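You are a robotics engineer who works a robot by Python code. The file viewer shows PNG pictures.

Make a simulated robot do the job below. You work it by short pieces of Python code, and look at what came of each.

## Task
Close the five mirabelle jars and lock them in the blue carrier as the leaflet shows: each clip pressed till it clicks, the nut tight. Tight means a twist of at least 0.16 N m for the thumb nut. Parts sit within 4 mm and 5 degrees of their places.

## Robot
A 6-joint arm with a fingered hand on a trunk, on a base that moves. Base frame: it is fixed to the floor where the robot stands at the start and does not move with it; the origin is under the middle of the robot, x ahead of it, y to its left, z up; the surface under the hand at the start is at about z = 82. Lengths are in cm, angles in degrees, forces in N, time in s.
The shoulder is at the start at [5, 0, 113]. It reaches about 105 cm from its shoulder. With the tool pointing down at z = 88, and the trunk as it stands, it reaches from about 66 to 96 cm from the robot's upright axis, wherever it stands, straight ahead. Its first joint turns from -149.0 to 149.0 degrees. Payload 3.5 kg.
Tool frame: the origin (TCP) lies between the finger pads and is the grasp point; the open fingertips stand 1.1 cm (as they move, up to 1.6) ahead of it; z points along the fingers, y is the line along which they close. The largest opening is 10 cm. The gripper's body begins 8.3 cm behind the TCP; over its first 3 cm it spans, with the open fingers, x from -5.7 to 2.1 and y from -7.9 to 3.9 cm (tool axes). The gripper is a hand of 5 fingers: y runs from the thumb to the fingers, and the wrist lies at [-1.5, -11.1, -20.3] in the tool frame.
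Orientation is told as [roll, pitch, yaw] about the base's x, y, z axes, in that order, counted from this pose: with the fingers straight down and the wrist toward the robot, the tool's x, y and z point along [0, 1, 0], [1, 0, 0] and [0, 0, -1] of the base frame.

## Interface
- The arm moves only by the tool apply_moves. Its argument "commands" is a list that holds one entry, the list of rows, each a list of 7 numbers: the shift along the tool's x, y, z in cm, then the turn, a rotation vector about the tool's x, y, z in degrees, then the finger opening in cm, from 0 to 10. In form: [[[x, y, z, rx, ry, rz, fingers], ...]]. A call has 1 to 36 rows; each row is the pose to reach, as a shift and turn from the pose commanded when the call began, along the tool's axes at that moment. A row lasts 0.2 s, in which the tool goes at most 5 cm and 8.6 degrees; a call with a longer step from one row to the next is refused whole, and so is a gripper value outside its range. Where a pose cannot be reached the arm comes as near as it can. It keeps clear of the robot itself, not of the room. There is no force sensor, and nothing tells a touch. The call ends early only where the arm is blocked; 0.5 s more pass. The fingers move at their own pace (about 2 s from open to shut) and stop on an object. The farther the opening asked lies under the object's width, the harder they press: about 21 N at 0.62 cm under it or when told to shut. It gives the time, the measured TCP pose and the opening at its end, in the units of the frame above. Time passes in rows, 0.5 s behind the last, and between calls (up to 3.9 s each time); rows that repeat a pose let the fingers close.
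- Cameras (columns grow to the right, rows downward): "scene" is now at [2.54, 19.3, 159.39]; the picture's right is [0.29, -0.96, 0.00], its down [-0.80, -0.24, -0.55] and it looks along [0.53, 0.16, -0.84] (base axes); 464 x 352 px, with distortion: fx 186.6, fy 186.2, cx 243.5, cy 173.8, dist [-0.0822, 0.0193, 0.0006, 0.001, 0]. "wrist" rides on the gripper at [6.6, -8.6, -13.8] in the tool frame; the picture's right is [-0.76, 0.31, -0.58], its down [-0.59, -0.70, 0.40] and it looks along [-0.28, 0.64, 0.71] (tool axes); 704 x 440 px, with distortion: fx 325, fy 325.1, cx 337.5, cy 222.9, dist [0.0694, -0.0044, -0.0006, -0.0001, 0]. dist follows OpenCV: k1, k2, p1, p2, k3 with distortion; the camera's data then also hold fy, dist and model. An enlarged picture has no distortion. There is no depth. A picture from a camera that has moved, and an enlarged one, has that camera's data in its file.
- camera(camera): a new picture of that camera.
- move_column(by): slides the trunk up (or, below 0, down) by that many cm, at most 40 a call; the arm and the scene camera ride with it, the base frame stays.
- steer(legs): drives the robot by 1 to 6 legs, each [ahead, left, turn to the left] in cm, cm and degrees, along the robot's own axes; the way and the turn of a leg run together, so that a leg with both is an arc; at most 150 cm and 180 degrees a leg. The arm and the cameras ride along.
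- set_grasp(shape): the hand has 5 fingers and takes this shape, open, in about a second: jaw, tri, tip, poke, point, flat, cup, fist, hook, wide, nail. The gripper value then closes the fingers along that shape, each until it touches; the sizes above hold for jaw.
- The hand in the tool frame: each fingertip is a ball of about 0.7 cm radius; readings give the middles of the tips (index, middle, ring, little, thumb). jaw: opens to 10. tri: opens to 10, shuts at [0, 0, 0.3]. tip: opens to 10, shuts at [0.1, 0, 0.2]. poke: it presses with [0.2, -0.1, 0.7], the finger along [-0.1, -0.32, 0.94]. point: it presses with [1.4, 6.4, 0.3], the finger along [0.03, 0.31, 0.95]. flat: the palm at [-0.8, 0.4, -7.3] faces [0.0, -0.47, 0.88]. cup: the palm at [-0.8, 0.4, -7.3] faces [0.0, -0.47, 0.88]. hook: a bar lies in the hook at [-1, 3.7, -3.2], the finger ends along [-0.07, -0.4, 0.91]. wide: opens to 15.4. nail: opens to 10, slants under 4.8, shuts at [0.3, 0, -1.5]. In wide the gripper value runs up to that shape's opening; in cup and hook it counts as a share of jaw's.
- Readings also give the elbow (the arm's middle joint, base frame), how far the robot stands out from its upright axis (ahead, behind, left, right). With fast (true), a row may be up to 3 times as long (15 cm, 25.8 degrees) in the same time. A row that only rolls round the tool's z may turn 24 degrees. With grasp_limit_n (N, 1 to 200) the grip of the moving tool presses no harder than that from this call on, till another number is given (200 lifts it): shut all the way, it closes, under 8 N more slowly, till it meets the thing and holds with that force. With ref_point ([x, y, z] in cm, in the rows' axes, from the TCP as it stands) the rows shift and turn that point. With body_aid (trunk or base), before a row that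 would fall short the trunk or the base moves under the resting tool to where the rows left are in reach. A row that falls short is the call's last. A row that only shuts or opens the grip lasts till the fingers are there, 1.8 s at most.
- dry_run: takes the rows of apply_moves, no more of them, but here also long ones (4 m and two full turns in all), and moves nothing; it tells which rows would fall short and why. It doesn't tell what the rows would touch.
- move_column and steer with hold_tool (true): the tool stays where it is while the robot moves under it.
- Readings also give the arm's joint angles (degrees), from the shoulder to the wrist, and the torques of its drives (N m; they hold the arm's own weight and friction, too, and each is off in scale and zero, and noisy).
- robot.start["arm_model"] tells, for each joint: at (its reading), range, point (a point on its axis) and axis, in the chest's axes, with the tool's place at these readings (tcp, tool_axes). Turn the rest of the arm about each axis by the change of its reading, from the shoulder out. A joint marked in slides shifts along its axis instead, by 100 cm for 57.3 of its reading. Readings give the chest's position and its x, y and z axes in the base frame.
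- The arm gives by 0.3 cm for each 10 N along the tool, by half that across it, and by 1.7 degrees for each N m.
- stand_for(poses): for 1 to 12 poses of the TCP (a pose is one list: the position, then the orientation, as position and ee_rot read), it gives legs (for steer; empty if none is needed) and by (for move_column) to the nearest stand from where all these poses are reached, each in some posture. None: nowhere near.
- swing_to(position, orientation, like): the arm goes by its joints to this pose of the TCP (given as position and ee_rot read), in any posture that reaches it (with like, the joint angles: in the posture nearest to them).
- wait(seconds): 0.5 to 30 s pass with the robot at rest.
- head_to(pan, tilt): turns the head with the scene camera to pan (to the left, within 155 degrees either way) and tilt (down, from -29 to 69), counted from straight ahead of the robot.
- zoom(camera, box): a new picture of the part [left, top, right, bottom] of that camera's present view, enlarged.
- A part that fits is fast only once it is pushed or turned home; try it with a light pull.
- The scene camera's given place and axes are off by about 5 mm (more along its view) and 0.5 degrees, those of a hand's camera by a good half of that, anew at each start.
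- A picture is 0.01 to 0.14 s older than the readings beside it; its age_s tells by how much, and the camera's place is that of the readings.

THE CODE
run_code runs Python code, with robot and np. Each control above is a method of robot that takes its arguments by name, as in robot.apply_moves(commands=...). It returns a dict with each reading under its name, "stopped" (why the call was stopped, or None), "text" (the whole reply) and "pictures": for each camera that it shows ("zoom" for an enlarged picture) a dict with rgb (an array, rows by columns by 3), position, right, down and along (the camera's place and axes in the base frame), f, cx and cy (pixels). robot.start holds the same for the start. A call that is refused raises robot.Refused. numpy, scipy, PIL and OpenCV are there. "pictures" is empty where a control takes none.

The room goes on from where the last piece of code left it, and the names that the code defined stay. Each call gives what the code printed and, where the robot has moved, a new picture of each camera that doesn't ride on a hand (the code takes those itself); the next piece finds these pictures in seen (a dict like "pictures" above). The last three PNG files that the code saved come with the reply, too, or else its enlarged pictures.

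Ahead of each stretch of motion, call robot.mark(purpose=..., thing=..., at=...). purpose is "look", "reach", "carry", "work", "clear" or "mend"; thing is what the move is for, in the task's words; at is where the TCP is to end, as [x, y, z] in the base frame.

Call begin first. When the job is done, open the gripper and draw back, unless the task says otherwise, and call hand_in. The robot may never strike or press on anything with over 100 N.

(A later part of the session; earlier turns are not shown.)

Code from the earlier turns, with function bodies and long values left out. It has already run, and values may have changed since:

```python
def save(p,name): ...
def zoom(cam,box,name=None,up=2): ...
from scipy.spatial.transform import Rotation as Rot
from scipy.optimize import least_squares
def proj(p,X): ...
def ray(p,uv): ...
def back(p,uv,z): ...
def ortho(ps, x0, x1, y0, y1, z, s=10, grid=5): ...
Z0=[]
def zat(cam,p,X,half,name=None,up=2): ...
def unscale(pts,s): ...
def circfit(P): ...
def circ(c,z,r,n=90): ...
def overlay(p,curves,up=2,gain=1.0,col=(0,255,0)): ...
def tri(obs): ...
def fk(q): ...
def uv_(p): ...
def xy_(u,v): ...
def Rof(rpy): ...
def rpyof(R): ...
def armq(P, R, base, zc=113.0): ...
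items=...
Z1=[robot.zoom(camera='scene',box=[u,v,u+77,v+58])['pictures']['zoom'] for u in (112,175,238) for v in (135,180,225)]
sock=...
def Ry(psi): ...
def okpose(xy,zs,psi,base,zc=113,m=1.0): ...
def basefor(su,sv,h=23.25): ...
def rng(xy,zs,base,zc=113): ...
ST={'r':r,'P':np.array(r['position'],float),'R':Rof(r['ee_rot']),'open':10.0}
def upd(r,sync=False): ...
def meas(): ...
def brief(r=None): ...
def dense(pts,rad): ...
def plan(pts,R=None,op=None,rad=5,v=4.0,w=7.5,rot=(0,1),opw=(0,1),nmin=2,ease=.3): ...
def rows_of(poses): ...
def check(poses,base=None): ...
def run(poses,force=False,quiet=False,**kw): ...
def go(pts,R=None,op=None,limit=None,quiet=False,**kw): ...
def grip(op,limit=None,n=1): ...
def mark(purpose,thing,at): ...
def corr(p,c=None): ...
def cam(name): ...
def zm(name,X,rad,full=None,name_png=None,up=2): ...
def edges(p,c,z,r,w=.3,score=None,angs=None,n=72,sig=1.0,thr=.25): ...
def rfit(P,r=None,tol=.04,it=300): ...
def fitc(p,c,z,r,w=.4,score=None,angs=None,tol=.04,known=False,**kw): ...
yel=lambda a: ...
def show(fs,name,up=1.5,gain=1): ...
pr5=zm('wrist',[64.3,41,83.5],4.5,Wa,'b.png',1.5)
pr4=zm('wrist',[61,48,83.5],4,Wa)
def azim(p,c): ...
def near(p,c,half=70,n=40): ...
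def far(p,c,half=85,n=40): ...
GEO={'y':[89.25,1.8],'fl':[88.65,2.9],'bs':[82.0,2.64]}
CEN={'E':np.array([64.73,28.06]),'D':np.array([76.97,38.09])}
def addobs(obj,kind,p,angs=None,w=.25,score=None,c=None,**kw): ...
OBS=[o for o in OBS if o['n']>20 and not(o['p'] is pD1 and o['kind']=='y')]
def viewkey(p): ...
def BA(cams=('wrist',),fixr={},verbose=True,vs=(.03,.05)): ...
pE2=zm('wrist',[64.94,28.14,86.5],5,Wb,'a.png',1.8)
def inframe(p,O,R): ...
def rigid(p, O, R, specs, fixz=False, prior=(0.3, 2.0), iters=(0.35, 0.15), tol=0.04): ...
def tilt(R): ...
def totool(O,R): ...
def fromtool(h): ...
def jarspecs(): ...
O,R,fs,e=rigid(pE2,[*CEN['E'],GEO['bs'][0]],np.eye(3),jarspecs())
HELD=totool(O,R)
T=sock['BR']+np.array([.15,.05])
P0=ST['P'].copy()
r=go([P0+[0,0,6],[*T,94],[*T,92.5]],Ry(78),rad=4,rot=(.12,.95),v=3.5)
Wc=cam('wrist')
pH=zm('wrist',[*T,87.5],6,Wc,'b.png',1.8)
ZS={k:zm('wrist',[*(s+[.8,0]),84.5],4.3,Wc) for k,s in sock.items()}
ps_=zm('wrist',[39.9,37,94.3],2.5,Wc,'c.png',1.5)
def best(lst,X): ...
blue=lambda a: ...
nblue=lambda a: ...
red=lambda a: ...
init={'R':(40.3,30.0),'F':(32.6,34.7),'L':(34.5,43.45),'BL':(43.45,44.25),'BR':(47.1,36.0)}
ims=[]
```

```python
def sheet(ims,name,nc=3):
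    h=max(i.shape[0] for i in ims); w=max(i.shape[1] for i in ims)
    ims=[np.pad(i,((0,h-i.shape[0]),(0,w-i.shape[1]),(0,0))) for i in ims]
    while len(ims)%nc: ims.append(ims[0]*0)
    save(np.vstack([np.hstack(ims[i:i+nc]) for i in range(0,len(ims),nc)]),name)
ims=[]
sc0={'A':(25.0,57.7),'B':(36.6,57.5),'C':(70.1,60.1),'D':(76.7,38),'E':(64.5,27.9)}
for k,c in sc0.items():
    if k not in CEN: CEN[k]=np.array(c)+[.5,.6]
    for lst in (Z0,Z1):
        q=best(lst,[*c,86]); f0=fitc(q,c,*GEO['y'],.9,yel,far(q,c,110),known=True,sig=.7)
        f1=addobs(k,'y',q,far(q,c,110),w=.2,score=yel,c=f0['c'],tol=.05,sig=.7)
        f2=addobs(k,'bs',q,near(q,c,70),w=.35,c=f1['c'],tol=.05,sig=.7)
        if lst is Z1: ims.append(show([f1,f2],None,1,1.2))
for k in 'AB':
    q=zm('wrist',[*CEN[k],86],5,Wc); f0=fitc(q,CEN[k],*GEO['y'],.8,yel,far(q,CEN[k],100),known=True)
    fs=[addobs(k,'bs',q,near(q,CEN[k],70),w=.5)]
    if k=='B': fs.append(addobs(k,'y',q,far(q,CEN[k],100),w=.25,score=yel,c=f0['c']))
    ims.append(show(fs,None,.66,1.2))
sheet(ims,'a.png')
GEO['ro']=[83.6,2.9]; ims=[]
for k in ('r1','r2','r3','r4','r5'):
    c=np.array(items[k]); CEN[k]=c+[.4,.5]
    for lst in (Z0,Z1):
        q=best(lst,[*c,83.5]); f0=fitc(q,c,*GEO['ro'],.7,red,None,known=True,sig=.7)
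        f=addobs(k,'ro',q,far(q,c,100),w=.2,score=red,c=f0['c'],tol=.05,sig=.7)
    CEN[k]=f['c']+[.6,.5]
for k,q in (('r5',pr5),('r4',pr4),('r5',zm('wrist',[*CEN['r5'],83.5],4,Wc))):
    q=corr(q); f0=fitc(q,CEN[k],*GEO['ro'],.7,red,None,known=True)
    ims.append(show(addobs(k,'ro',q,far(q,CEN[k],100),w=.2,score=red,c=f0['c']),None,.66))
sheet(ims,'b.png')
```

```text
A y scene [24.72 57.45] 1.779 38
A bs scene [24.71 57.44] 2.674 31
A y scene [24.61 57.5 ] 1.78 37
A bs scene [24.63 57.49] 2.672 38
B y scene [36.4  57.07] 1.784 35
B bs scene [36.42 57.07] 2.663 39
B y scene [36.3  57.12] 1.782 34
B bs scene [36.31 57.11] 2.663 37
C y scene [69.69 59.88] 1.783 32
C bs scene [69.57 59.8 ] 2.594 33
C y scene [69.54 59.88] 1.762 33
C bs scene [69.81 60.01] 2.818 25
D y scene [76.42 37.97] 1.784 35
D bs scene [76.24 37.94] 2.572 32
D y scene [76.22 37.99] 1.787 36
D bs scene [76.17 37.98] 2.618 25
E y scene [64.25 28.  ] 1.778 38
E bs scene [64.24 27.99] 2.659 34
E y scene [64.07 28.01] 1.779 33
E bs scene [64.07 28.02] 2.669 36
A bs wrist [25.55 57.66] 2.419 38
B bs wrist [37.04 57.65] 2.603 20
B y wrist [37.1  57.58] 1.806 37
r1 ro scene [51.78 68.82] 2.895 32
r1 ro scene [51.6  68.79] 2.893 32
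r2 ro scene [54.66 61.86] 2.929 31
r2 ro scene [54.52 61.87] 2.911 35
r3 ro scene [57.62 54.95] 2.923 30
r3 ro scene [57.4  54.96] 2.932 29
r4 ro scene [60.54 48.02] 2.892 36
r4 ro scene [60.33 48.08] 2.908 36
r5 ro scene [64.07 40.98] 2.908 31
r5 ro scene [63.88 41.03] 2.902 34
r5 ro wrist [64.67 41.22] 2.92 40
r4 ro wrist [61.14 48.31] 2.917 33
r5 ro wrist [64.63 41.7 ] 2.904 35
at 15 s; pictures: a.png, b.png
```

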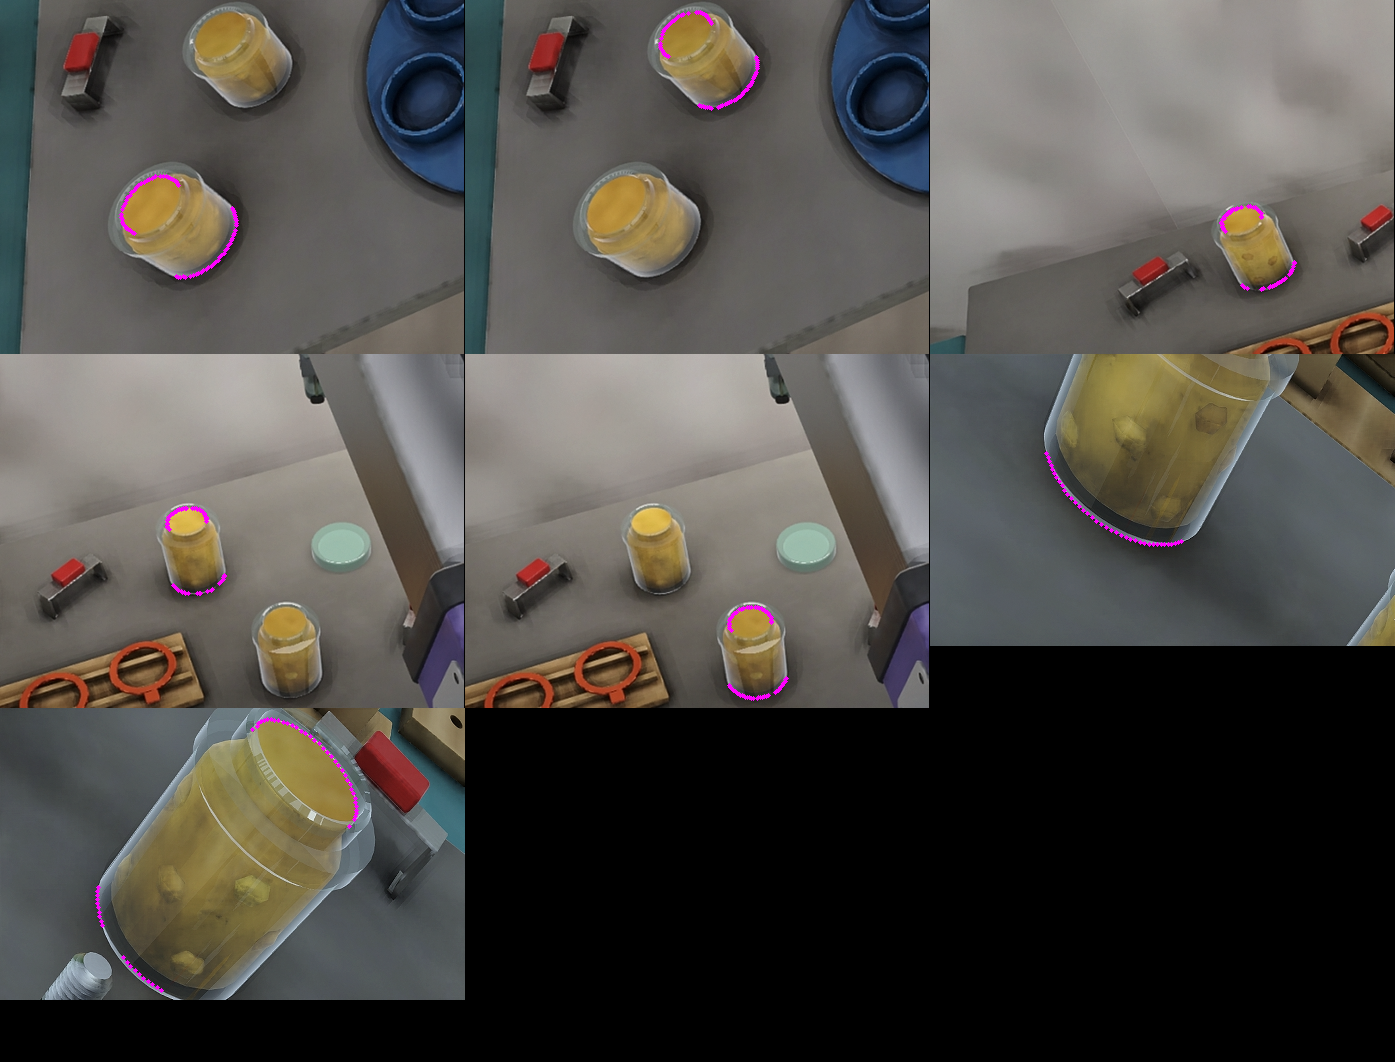

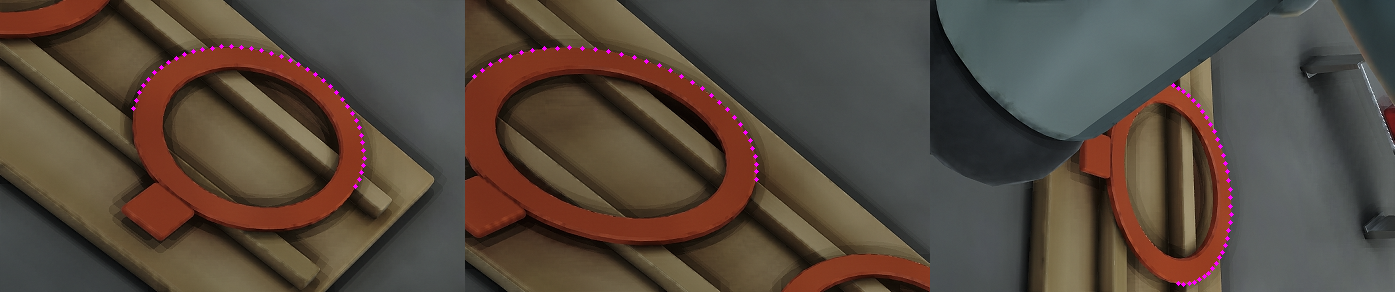

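```python
OBS=[o for o in OBS if not(o['kind']=='bs' and ((o['obj'] in 'AB' and o['p']['cam']=='wrist') or (o['obj'] in 'CD' and o['p']['cam']=='scene')))]
import time; t0=time.time(); BA(('wrist','scene'),vs=(.04,.07)); print(time.time()-t0)
def penta():
    S=np.array([CEN['s'+k] for k in ('F','L','BL','BR','R')]); c=S.mean(0); d=S-c
    a=np.degrees(np.arctan2(d[:,1],d[:,0]))-np.array([180,108,36,-36,-108]); a=(a+180)%360-180
    return c,np.linalg.norm(d,axis=1),a
print(penta())
```

```text
rms 0.47956169765646695
wrist [-0.14 -0.03 -0.14  0.23  0.    0.2 ] sd [0.16 0.11 0.18 0.12 0.1  0.14]
scene [-0.03 -0.44  0.18  0.02 -0.14  0.06] sd [0.16 0.18 0.26 0.08 0.12 0.16]
{'bs': (82.4, 2.681, 0.28), 'fl': (88.82, 2.894, 0.27), 'ro': (83.76, 2.907, 0.28), 'si': (84.91, 2.847, 0.28), 'y': (89.38, 1.795, 0.27)}
{'A': [25.14, 57.9], 'B': [36.88, 57.53], 'C': [70.26, 60.35], 'D': [76.97, 38.36], 'E': [64.74, 28.35], 'r1': [52.14, 69.19], 'r2': [55.07, 62.26], 'r3': [58.0, 55.33], 'r4': [60.88, 48.39], 'r5': [64.39, 41.35], 'sBL': [43.3, 43.92], 'sBR': [46.83, 35.69], 'sF': [32.42, 34.38], 'sL': [34.39, 43.11], 'sR': [40.1, 29.81]}
view offsets max [0.03 0.04 0.14 0.06 0.03 0.03]
2.2304329872131348
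(array([39.41, 37.38]), array([7.61, 7.61, 7.61, 7.61, 7.6 ]), array([23.24, 23.21, 23.22, 23.15, 23.2 ]))
at 15 s; pictures: none, as the robot has not moved
```

```python
CC=penta()[0]; sock={k:CEN['s'+k].copy() for k in sock}
q=corr(pH); O,R=fromtool(HELD)
O,R,fs,e=rigid(q,O,R,jarspecs()); print('jar',O,tilt(R),e,[len(f['uv']) for f in fs],'in tool',totool(O,R)[0]); show(fs,'a.png')
O2,R2,fs,e=rigid(q,O,R,jarspecs(),prior=(.3,.3)); print('jar',O2,tilt(R2),e)
print('socket',sock['BR'])
O3,R3,fs,e=rigid(corr(pE2),[*CEN['E'],GEO['bs'][0]],np.eye(3),jarspecs()); print(O3,tilt(R3),e,CEN['E'])
Sc=cam('scene'); sj=zm('scene',[*sock['BR'],88],7,Sc)
O4,R4,fs,e=rigid(sj,O,R,[jarspecs()[0],jarspecs()[2]],fixz=True); print('scene',O4,tilt(R4),e); show(fs,'b.png',2.5);
```

```text
jar [46.39 35.32 87.07] [-1.21  1.2 ] 0.5622897486443149 [40, 14, 40] in tool [ 0.35 -0.03  5.65]
jar [46.4  35.33 87.  ] [-0.89  1.88] 0.7355244603327038
socket [46.83 35.69]
[64.79 28.37 82.14] [1.81 0.49] 0.6344285106492803 [64.74 28.35]
scene [46.5  35.25 87.07] [-0.69  0.48] 1.2476023565224976
at 15 s; pictures: a.png, b.png
```

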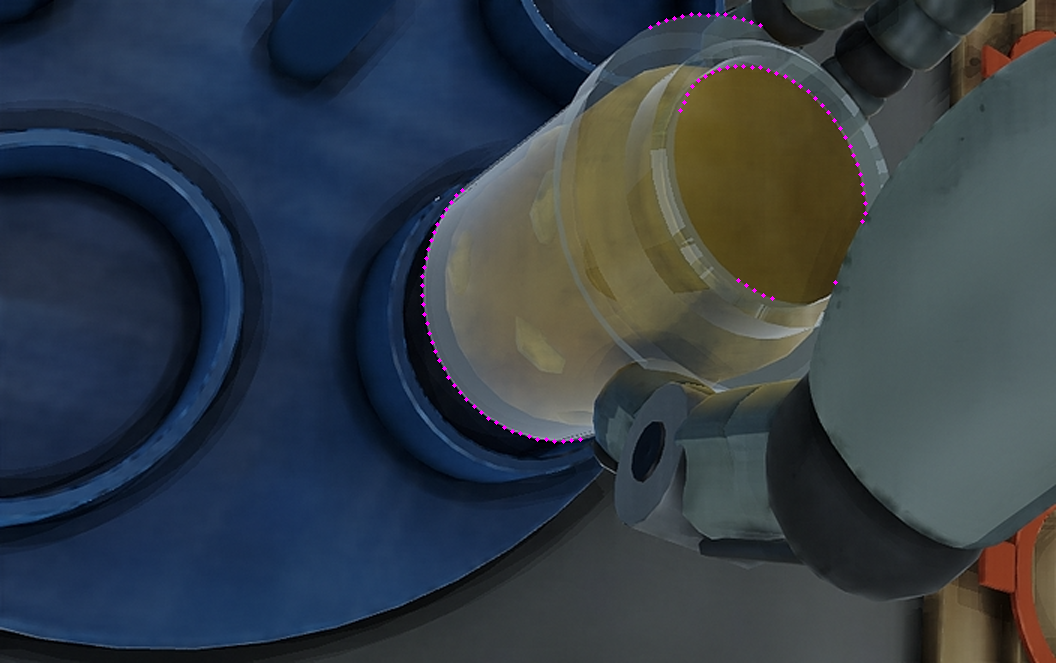

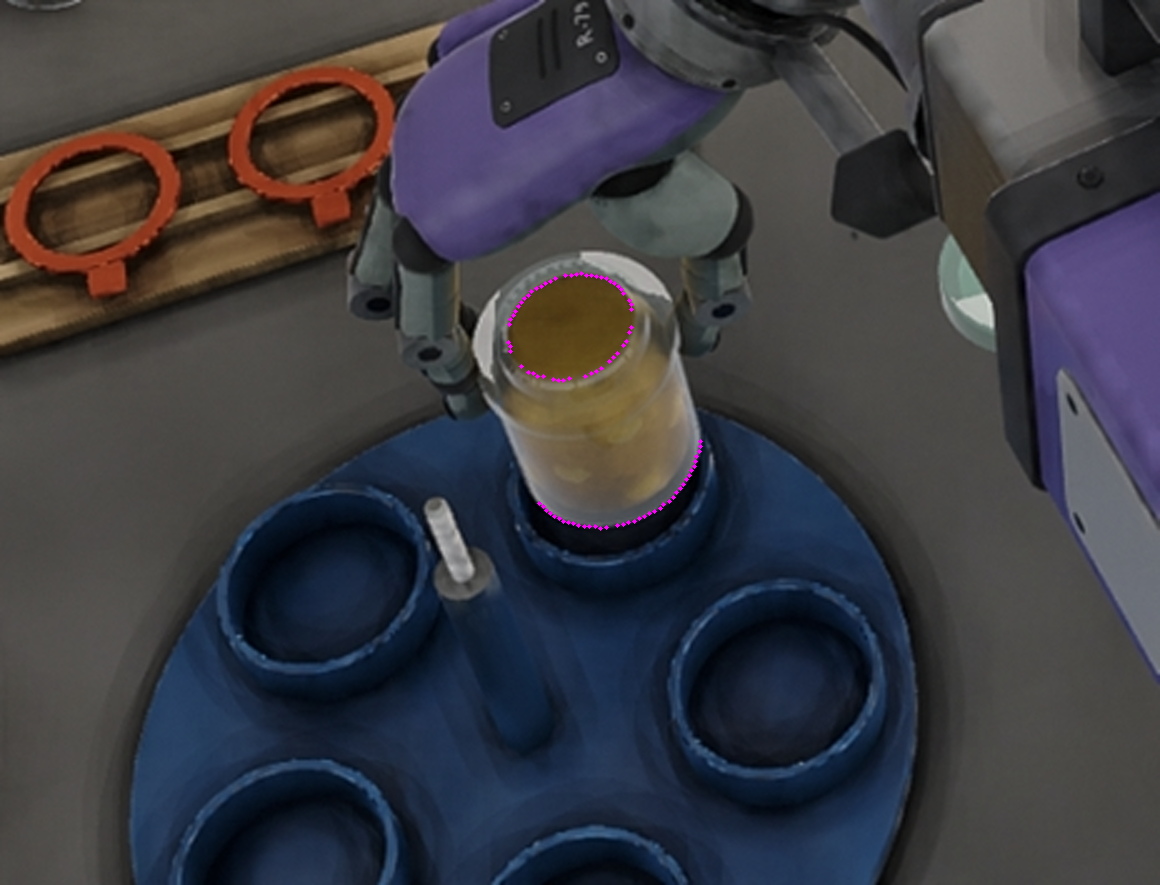

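```python
for k in ('F','L','BL'):
    q=corr(ZS[k]); c=sock[k]
    uv=edges(q,c,82.9,2.85,.5,lambda a:-a[...,2],far(q,c,50))
    zs=np.arange(82,84,.02); e=[np.median(abs(np.linalg.norm(back(q,uv,z)[:,:2]-c,axis=1)-2.85)) for z in zs]; print(k,zs[np.argmin(e)],min(e))
q=corr(ps_)
for nm,uv in (('post',[475,385]),('stud',[728,68])):
    zs=np.arange(88,100,.02); d=[np.linalg.norm(back(q,unscale(uv,1.5),z)[:2]-CC) for z in zs]; print(nm,zs[np.argmin(d)],min(d))
print(tri([(q,unscale([728,68],1.5)),(sj,unscale([434,506],2.5))]), tri([(q,unscale([475,385],1.5)),(sj,unscale([465,573],2.5))]))
d=np.r_[sock['BR']-np.array([46.44,35.30]),0]
P0=ST['P']+d
mark('carry','mirabelle jar',[P0[0],P0[1],88.3])
r=go([P0+[0,0,-1.0],[P0[0],P0[1],88.75]],rad=.5,v=1.2)
Wd=cam('wrist'); pH2=zm('wrist',[*sock['BR'],86],5.5,Wd)
O5,R5,fs,e=rigid(pH2,*fromtool(totool(O,R)) if False else (O+meas()[0]-pH['tcp'][0],R),[jarspecs()[1],jarspecs()[2]],fixz=True,prior=(.3,.5)); print(O5,tilt(R5),e); show(fs,'a.png');
```

```text
F 83.05999999999979 0.04153690757129014
L 83.0199999999998 0.02750441642195578
BL 83.07999999999979 0.04569903773625095
post 92.61999999999908 0.017396076143033762
stud 96.41999999999832 0.0209943190267201
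(array([39.41, 37.4 , 96.39]), [0.019701892950149732, 0.01970189295014491]) (array([39.42, 37.34, 92.66]), [0.017669169501213198, 0.017669169501221313])
t 16.5 pos [46.91, 35.75, 88.93] rot [-0.2, 0.2, 101.2] open 4.75 | cmd [47.05 35.76 88.75] [  0.     0.   101.25] | stop None q [-28.8, 86.0, 0.0, 2.4, 36.1, -76.3, -78.3] tq [0.47, 15.79, 0.19, -2.31, 1.04, 0.26, -0.09] zc 113.02
[46.52 35.62 83.28] [0.33 2.31] 0.6961355400103465
at 17 s; pictures: scene, a.png
```

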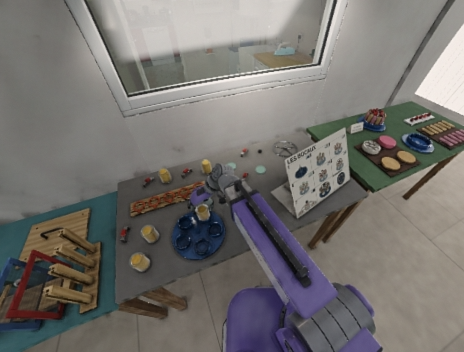

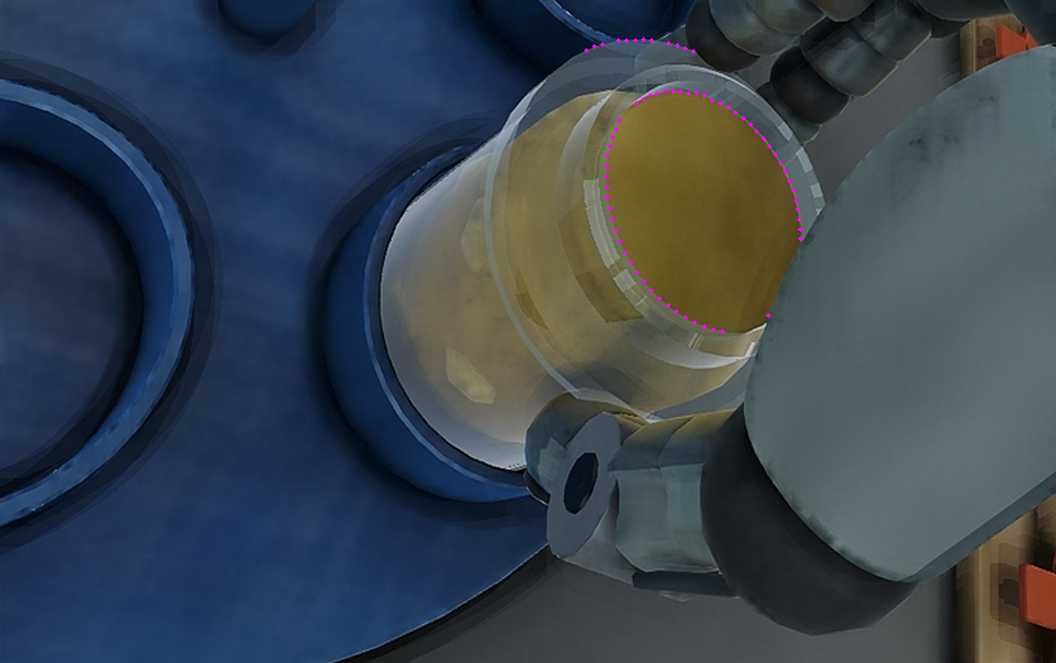

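```python
P0=ST['P']+[.08,0,-.42]
mark('carry','mirabelle jar',P0)
ps=plan([P0],v=.3,nmin=2); r=run(ps)
mark('clear','mirabelle jar',P0+[0,0,4])
r=grip(7.0); print(r['fingertips'])
mark('reach','mirabelle jar',[*CEN['D'],87.7])
P0=ST['P'].copy()
go([P0+[0,0,6.5],[*CEN['D'],95],[*CEN['D'],92]],Ry(35),7.8,rad=3.5,rot=(.15,.9),opw=(.2,.6))
Wa=cam('wrist'); pD2=zm('wrist',[*CEN['D'],86],4.5,Wa)
c0=CEN['D'].copy()
show([addobs('D','y',pD2,score=yel),addobs('D','fl',pD2,far(pD2,c0)),addobs('D','bs',pD2,near(pD2,c0),w=.3)],'a.png'); print(c0)
Sa=cam('scene'); zm('scene',[*CC,87],13,Sa,'b.png',2);
```

```text
t 17.2 pos [47.08, 35.84, 88.65] rot [-0.2, 0.1, 101.1] open 4.74 | cmd [47.13 35.76 88.33] [  0.     0.   101.25] | stop None q [-28.7, 85.7, 0.0, 2.4, 36.2, -76.0, -78.5] tq [0.19, 12.84, -0.09, -4.08, 0.46, -0.2, -0.14] zc 113.03
t 18.8 pos [47.08, 35.74, 88.6] rot [-0.2, 0.2, 101.1] open 7.03 | cmd [47.13 35.76 88.33] [  0.     0.   101.25] | stop None q [-28.7, 85.5, 0.0, 2.4, 36.1, -75.9, -78.6] tq [0.08, 14.37, -0.22, -2.38, 0.77, 0.25, -0.18] zc 113.02
[[0.9, 4.27, 0.47], [-0.9, 4.25, 0.47], [-2.44, -1.69, -4.21], [-3.25, -1.53, -5.11], [-0.02, -4.23, 0.33]]
t 21.9 pos [77.01, 38.18, 92.22] rot [0.0, 0.1, 58.3] open 7.71 | cmd [76.97 38.36 92.  ] [ 0.    0.   58.25] | stop None q [-22.5, 89.7, 0.0, 14.2, 23.9, -60.4, -42.2] tq [-0.35, 20.08, -0.1, -0.71, 0.45, 0.67, -0.13] zc 113.02
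D y wrist [76.81 38.28] 1.742 54
D fl wrist [76.77 38.28] 2.879 29
D bs wrist [76.77 38.29] 2.661 40
[76.97 38.36]
at 22 s; pictures: scene, a.png, b.png
```

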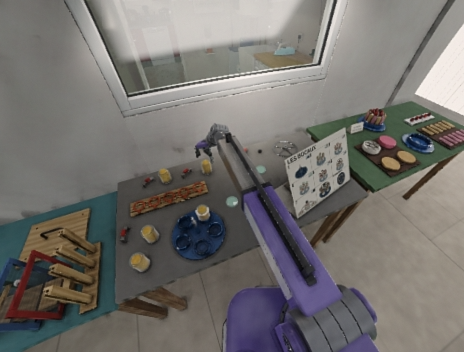

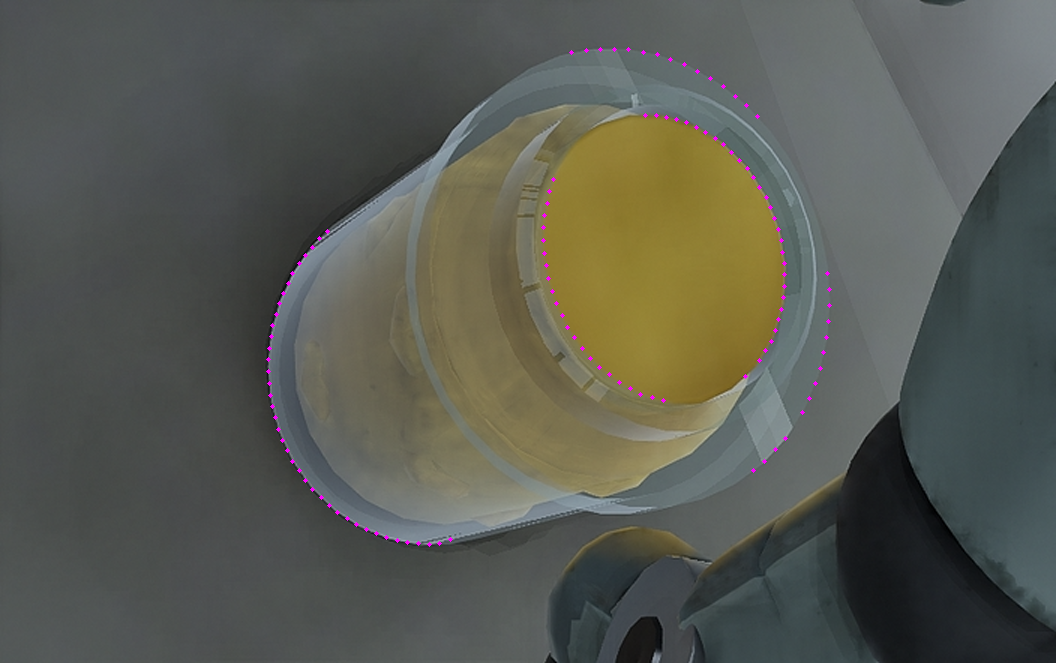

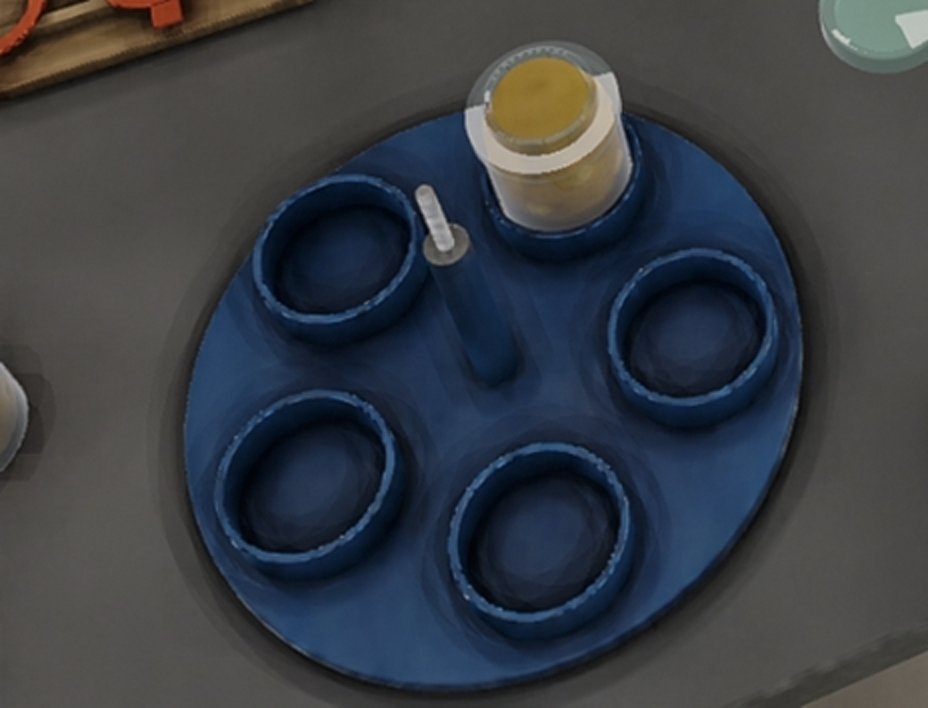

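```python
b=ST['r']['robot x, y, heading']
print({k:rng(sock[k],[88.5,94],b) for k in sock}, rng(CEN['C'],[87.7,95],b))
def aim(obj,off=(0,0)):
    P,R=meas(); return ST['P'][:2]+np.asarray(obj)[:2]-(P+R@np.array([off[0],off[1],0]))[:2]
def pick_jar(c):
    t=aim(c,(.2,0)); mark('reach','mirabelle jar',[*t,87.68])
    ps=plan([[*t,90.5],[*t,87.68]],op=7.4,v=2.2,rad=1); ps+=[(ps[-1][0],ps[-1][1],0.0)]
    r=run(ps,grasp_limit_n=14); print(r['fingertips'])
    assert 4.4<r['opening']<5.4
def held_jar(name='a.png'):
    P,R=meas(); W=cam('wrist'); q=zm('wrist',P+[0,0,-3.5],6,W)
    O,R,fs,e=rigid(q,P+R@np.array([.3,0,5.62]),np.eye(3),jarspecs(),prior=(.1,2.),iters=(.5,.25,.12))
    print('jar foot',O,'tilt',tilt(R),'err',round(e,2),[len(f['uv']) for f in fs],'in tool',totool(O,R)[0])
    return O,R,fs,W,q
def see_socket(k,q,fs,name='a.png'):
    f=fitc(q,sock[k],*GEO['si'],.35,nblue,near(q,sock[k],65),tol=.03,known=True)
    X=back(q,f['uv'],GEO['si'][0])[:,:2]; c=least_squares(lambda c:np.linalg.norm(X-c,axis=1)-GEO['si'][1],sock[k]).x
    print('socket',k,c,'was',sock[k],f['n'],round(f['r'],2)); show(fs+[f],name,1.5,1.3); return c
pick_jar((76.77,38.28))
Rt=Ry(-38); T=sock['BL']-(Rt@np.array([.3,0,0]))[:2]
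mark('carry','mirabelle jar',[*T,88.4]); P0=ST['P'].copy()
go([P0+[0,0,6.5],[*T,94.2],[*T,92.0]],Rt,rad=3.5,rot=(.1,.85),v=3.5)
O,R,fs,W,q=held_jar(); cS=see_socket('BL',q,fs)
Sa=cam('scene'); zm('scene',[*CC,90],14,Sa,'b.png',2);
```

```text
{'F': [(130, 140)], 'L': [(-80, -45), (95, 150)], 'BL': [(-90, -15), (50, 140)], 'BR': [(-95, -45), (65, 135)], 'R': [(-95, -90), (110, 130)]} [(-20, 45)]
t 25.4 pos [76.94, 38.26, 87.89] rot [0.0, 0.1, 58.3] open 5.18 | cmd [76.9  38.36 87.68] [ 0.    0.   58.25] | stop None q [-22.6, 86.4, 0.0, 14.3, 24.7, -57.4, -43.8] tq [-0.2, 22.12, -0.03, -2.44, 0.68, 0.8, -0.02] zc 113.02
[[0.87, 3.27, 0.39], [-0.94, 3.02, 0.29], [-2.23, -1.95, -5.27], [-3.16, -1.74, -6.21], [-0.01, -3.29, 0.3]]
t 30.3 pos [43.15, 43.59, 92.22] rot [0.2, -0.1, -14.8] open 5.13 | cmd [43.23 43.63 92.  ] [  0.     0.   -14.75] | stop None q [-58.9, 89.6, 0.0, 2.4, -35.9, -79.7, 77.3] tq [0.38, 15.44, -0.43, -0.08, -1.03, 0.33, -0.04] zc 112.93
jar foot [43.2  43.47 86.41] tilt [ 2.59 -0.11] err 0.7 [39, 13, 50] in tool [-0.12  0.07  5.81]
socket BL [43.41 43.98] was [43.3  43.92] 40 2.82
at 30 s; pictures: scene, a.png, b.png
```

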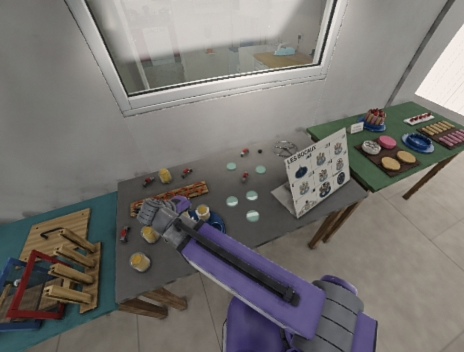

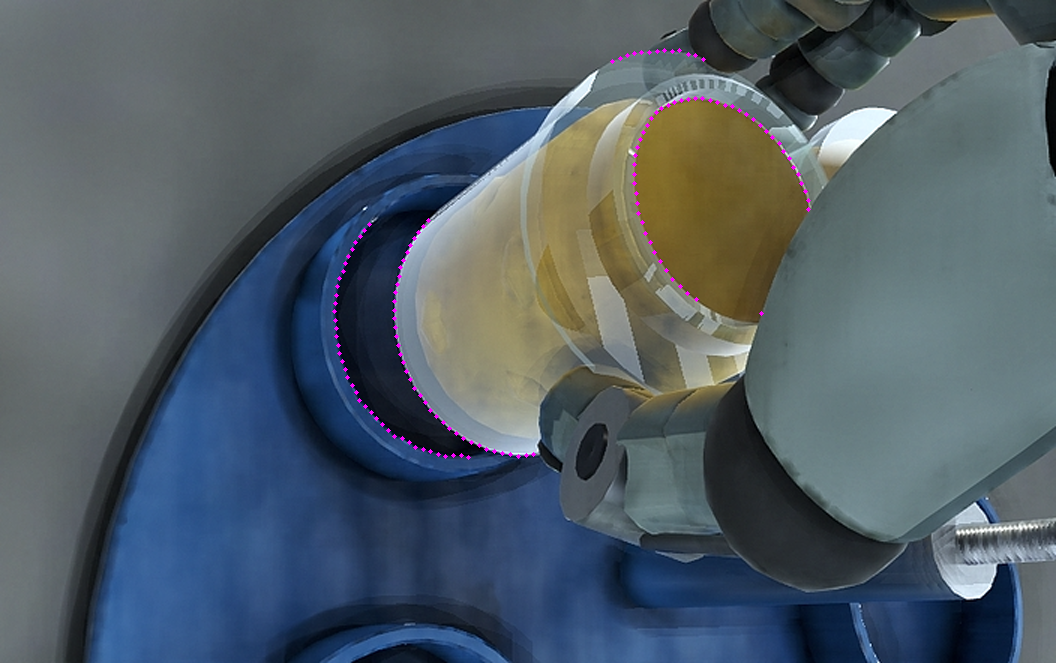

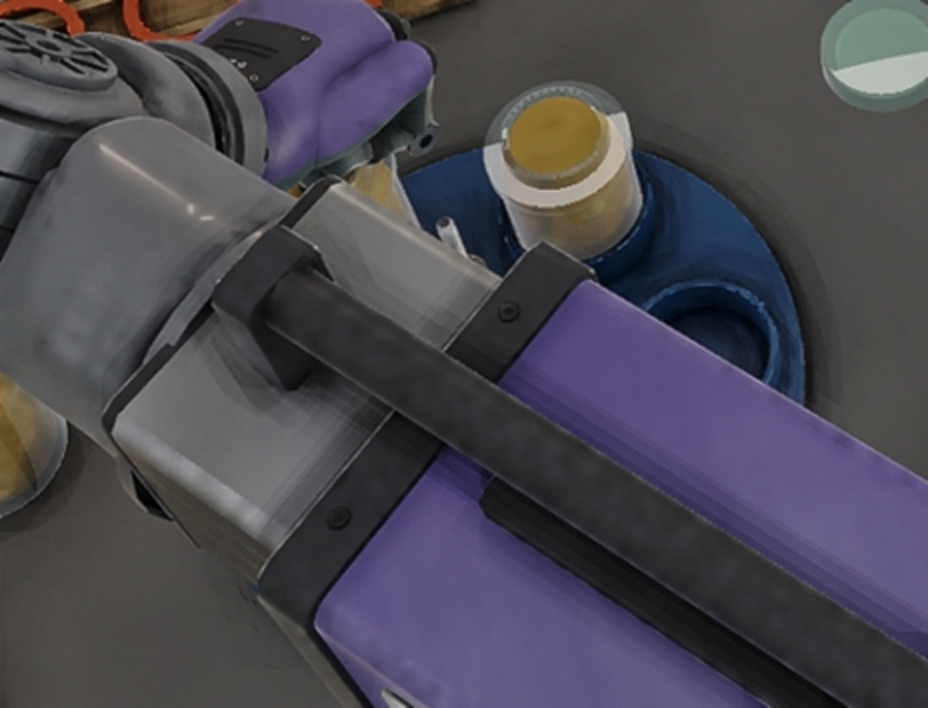

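```python
ZR={k:zm('scene',[*items[k],83],5 if k!='wheel' else 10,Sa) for k in ('l1','l2','l3','l4','l5','c4','c5','nut','wheel','c3')}
def target(O,R,Ot,gain=.8,Rextra=None):
    P,Rm=meas(); ax=np.cross(R[:,2],[0,0,1.]); Rc=Rot.from_rotvec(ax*gain).as_matrix()
    if Rextra is not None: Rc=Rextra@Rc
    return np.asarray(Ot)+Rc@(P-O)+(ST['P']-P),Rc@ST['R']
def set_jar(O,R,cS):
    Pt,Rt=target(O,R,[*cS,82.85]); mark('carry','mirabelle jar',Pt)
    r=go([Pt+[0,0,3.0],Pt],Rt,rad=.4,v=1.0,rot=(0,.25))
    return r
r=set_jar(O,R,cS)
W=cam('wrist'); zm('wrist',[*cS,86],5.5,W,'a.png',1.3);
```

```text
t 31.6 pos [43.01, 43.96, 88.72] rot [0.7, -2.2, -14.8] open 5.12 | cmd [43.22 44.15 88.44] [  0.44  -2.02 -14.76] | stop None q [-59.9, 85.3, 0.0, 2.6, -38.6, -76.2, 81.4] tq [0.43, 13.22, -0.4, -2.75, -0.55, 0.31, -0.13] zc 112.94
at 32 s; pictures: scene, a.png
```

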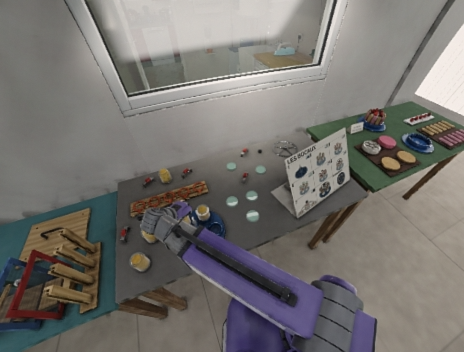

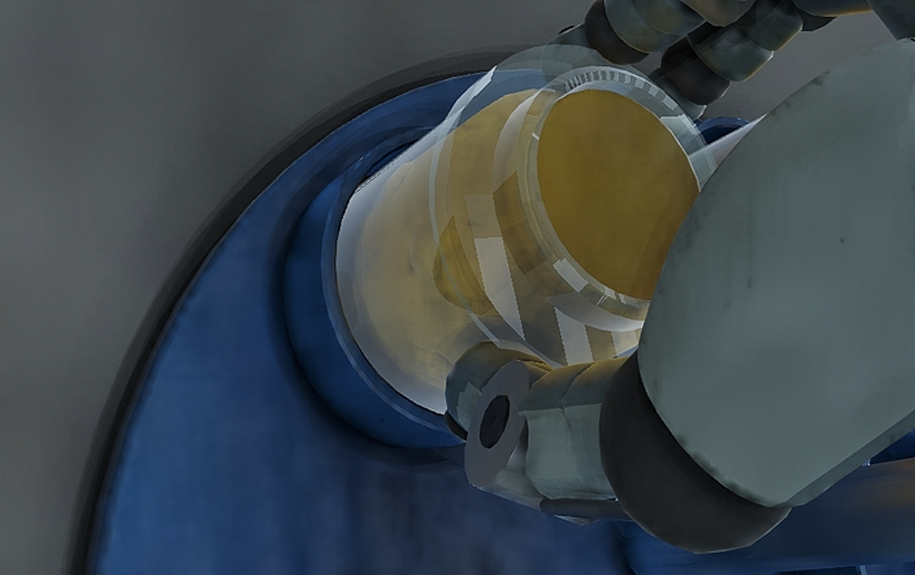

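```python
def release(thing,op):
    mark('clear',thing,ST['P']+[0,0,4]); return grip(op)
def see_jar(k,name='a.png'):
    W=cam('wrist'); c0=CEN[k].copy(); q=zm('wrist',[*c0,86],4.8,W)
    f0=fitc(q,c0,*GEO['y'],.6,yel,None,known=True); c0=f0['c']
    fs=[addobs(k,'y',q,far(q,c0,110),score=yel,c=c0),addobs(k,'fl',q,far(q,c0),c=c0,w=.2),addobs(k,'bs',q,near(q,c0),w=.25,c=c0)]
    show(fs,name,1.2); return np.median([f['c'] for f in fs],0),W
release('mirabelle jar',7.0)
mark('reach','mirabelle jar',[*CEN['C'],87.7]); P0=ST['P'].copy()
go([P0+[0,0,6.5],[*CEN['C'],95],[*CEN['C'],92]],Ry(-5),7.8,rad=3.5,rot=(.15,.9),opw=(.2,.6))
cJ,W=see_jar('C'); print(cJ,CEN['C']); save(overlay(W,[],1.6),'c.png')
Sa=cam('scene'); zm('scene',[*CC,87],13,Sa,'b.png',2);
```

```text
t 33.4 pos [43.27, 43.98, 88.78] rot [0.6, -2.2, -14.8] open 7.09 | cmd [43.22 44.15 88.44] [  0.44  -2.02 -14.76] | stop None q [-59.9, 85.2, 0.0, 2.6, -38.6, -76.1, 81.4] tq [-0.19, 14.84, -0.24, -3.01, -0.81, 0.1, -0.08] zc 112.93
t 36.5 pos [70.27, 60.24, 92.25] rot [0.3, 0.2, 18.1] open 7.77 | cmd [70.26 60.35 92.  ] [ 0.    0.   18.25] | stop None q [-45.0, 89.8, 0.0, 17.1, -18.5, -57.3, 32.4] tq [0.63, 21.38, -0.01, -0.53, -0.31, 0.82, -0.06] zc 112.9
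C y wrist [70.39 60.19] 1.804 40
C fl wrist [70.42 60.18] 2.896 37
C bs wrist [70.44 60.18] 2.683 40
[70.42 60.18] [70.26 60.35]
at 37 s; pictures: scene, a.png, c.png, b.png
```

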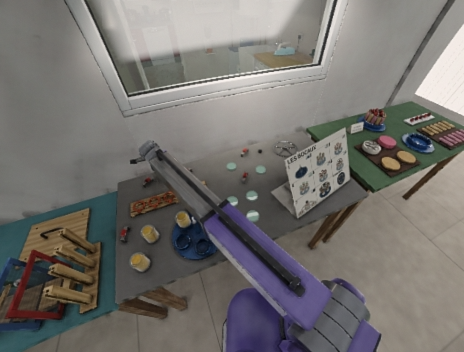

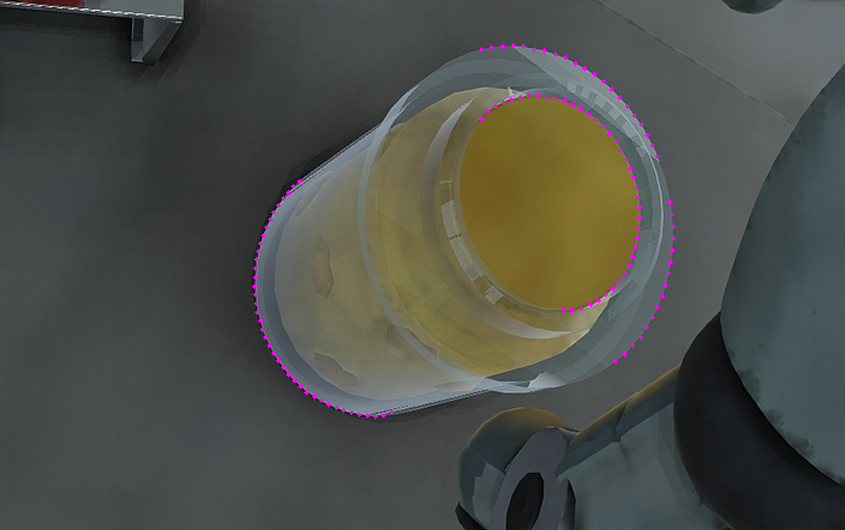

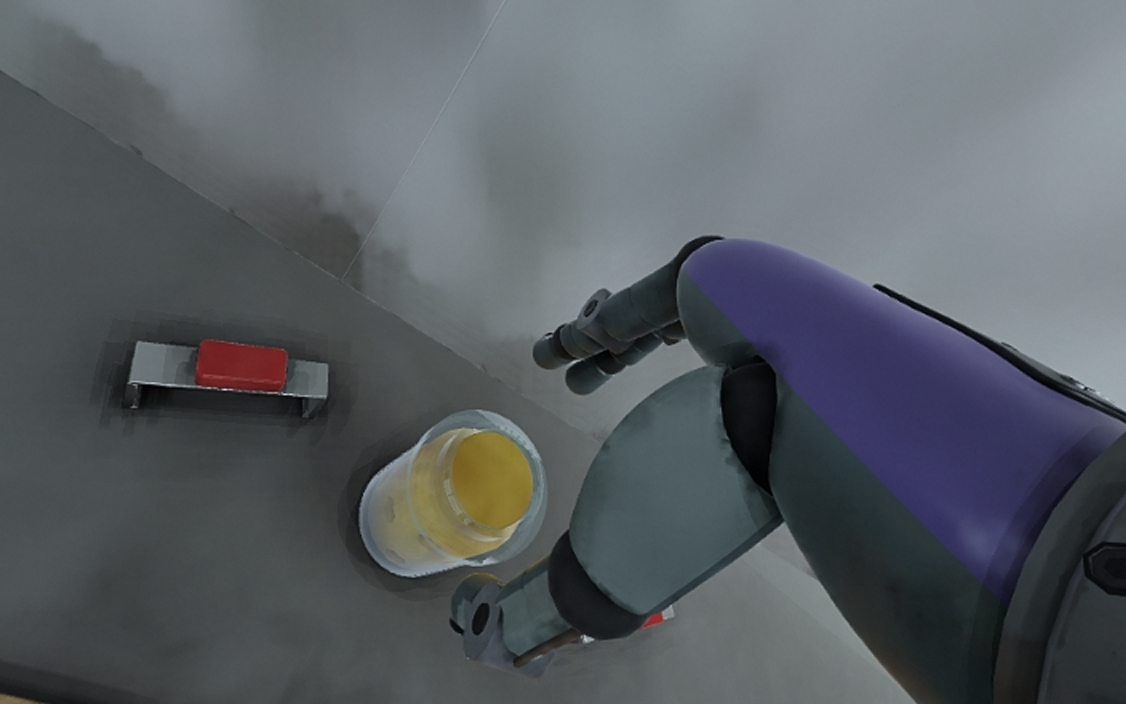

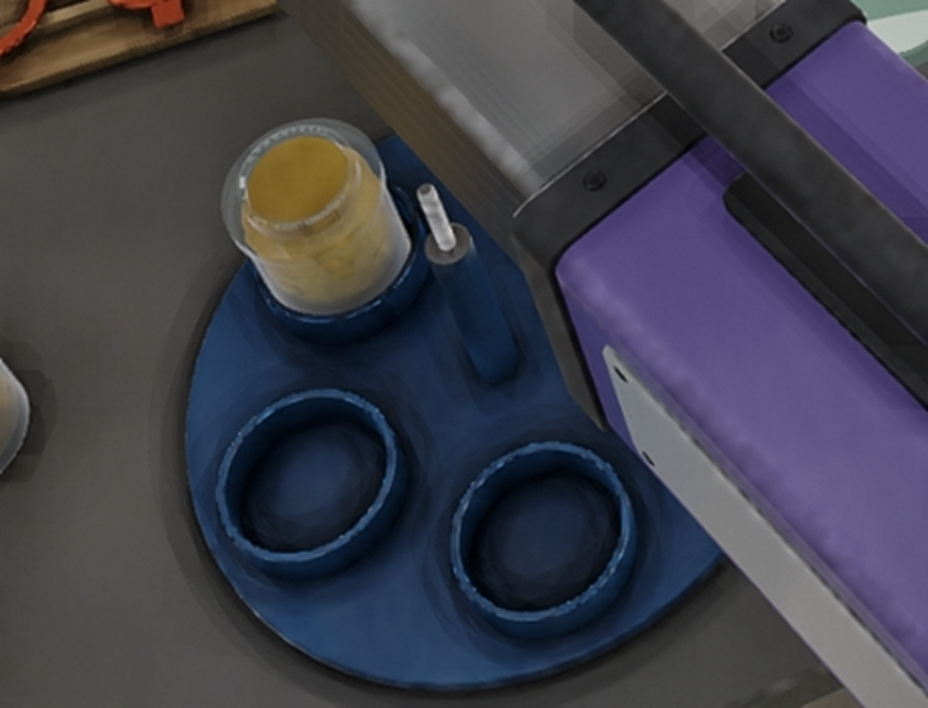

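```python
Pc,Rc_=Wc['tcp']
for nm,a,b_ in (('index PIP',[735,385],[428,353]),('thumb IP',[620,712],[723,311])):
    X,e=tri([(corr(Wc),unscale(a,2)),(corr(sj),unscale(b_,2.5))]); print(nm,Rc_.T@(X-Pc),e)
for nm,b_,xs in (('mid PIP',[378,304],(-.5,-1.)),('index outer',[400,345],(1.,)),('mid outer',[347,280],(-1.,-1.5)),('ring outer',[437,45],(-2.8,-4)),('back',[392,150],(0,-1,-2))):
    d=Rc_.T@ray(corr(sj),unscale(b_,2.5))[0]; o=Rc_.T@(corr(sj)['position']-Pc)
    print(nm,[o+d*(x-o[0])/d[0] for x in xs])
pc2=zm('wrist',[*items['c2'],84],4.5,W,'a.png',1.5)
```

```text
index PIP [ 1.98  3.46 -3.58] [0.03894114063524947, 0.03894114063524486]
thumb IP [ 0.96 -4.45 -1.8 ] [0.00843273621301904, 0.008432736213002428]
mid PIP [array([-0.5 ,  5.01, -2.78]), array([-1.  ,  5.17, -2.07])]
index outer [array([ 1. ,  4.4, -2.8])]
mid outer [array([-1.  ,  5.72, -3.47]), array([-1.5 ,  5.89, -2.77])]
ring outer [array([ -2.8 ,   1.66, -10.91]), array([-4.  ,  1.94, -9.48])]
back [array([  0.  ,   2.97, -10.31]), array([-1.  ,  3.25, -9.02]), array([-2.  ,  3.54, -7.74])]
at 37 s; pictures: a.png
```

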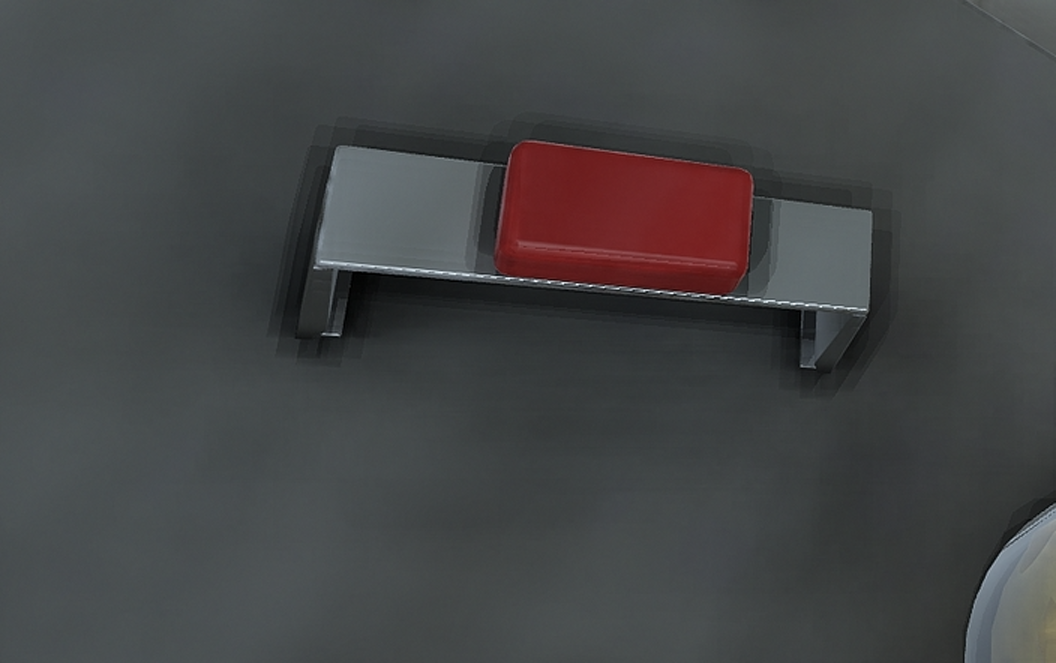

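```python
pick_jar(cJ)
Rt=Ry(-55); T=sock['L']-(Rt@np.array([.1,0,0]))[:2]
mark('carry','mirabelle jar',[*T,88.4]); P0=ST['P'].copy()
go([P0+[0,0,7],[48,51,98.5],[*T,98.5],[*T,92.0]],Rt,rad=[4,5,3],rot=(.1,.75),v=3.8)
O,R,fs,W,q=held_jar(); cS=see_socket('L',q,fs); save(overlay(W,[],1.6,1.3),'b.png')
```

```text
t 40.1 pos [70.41, 59.97, 87.86] rot [0.2, 0.3, 18.1] open 4.83 | cmd [70.47 60.1  87.68] [ 0.    0.   18.25] | stop None q [-44.7, 86.6, 0.0, 17.2, -19.1, -54.2, 33.3] tq [-0.05, 24.06, -0.08, -1.97, -0.4, 0.92, -0.12] zc 112.9
[[0.9, 3.26, 0.41], [-0.89, 2.84, 0.26], [-2.23, -1.92, -5.43], [-3.22, -1.78, -6.22], [-0.05, -3.2, 0.33]]
t 45.0 pos [34.26, 43.05, 92.12] rot [0.2, 0.1, -31.6] open 4.8 | cmd [34.34 43.02 92.  ] [  0.     0.   -31.75] | stop None q [-68.0, 89.5, 0.0, 1.7, -36.5, -95.3, 98.3] tq [0.52, 14.18, -0.13, -0.71, -0.98, -0.05, -0.14] zc 112.86
jar foot [34.37 43.1  86.35] tilt [ 2.2  -0.52] err 0.65 [40, 14, 54] in tool [0.08 0.07 5.77]
socket L [34.45 43.17] was [34.39 43.11] 38 2.84
at 45 s; pictures: scene, a.png, b.png
```

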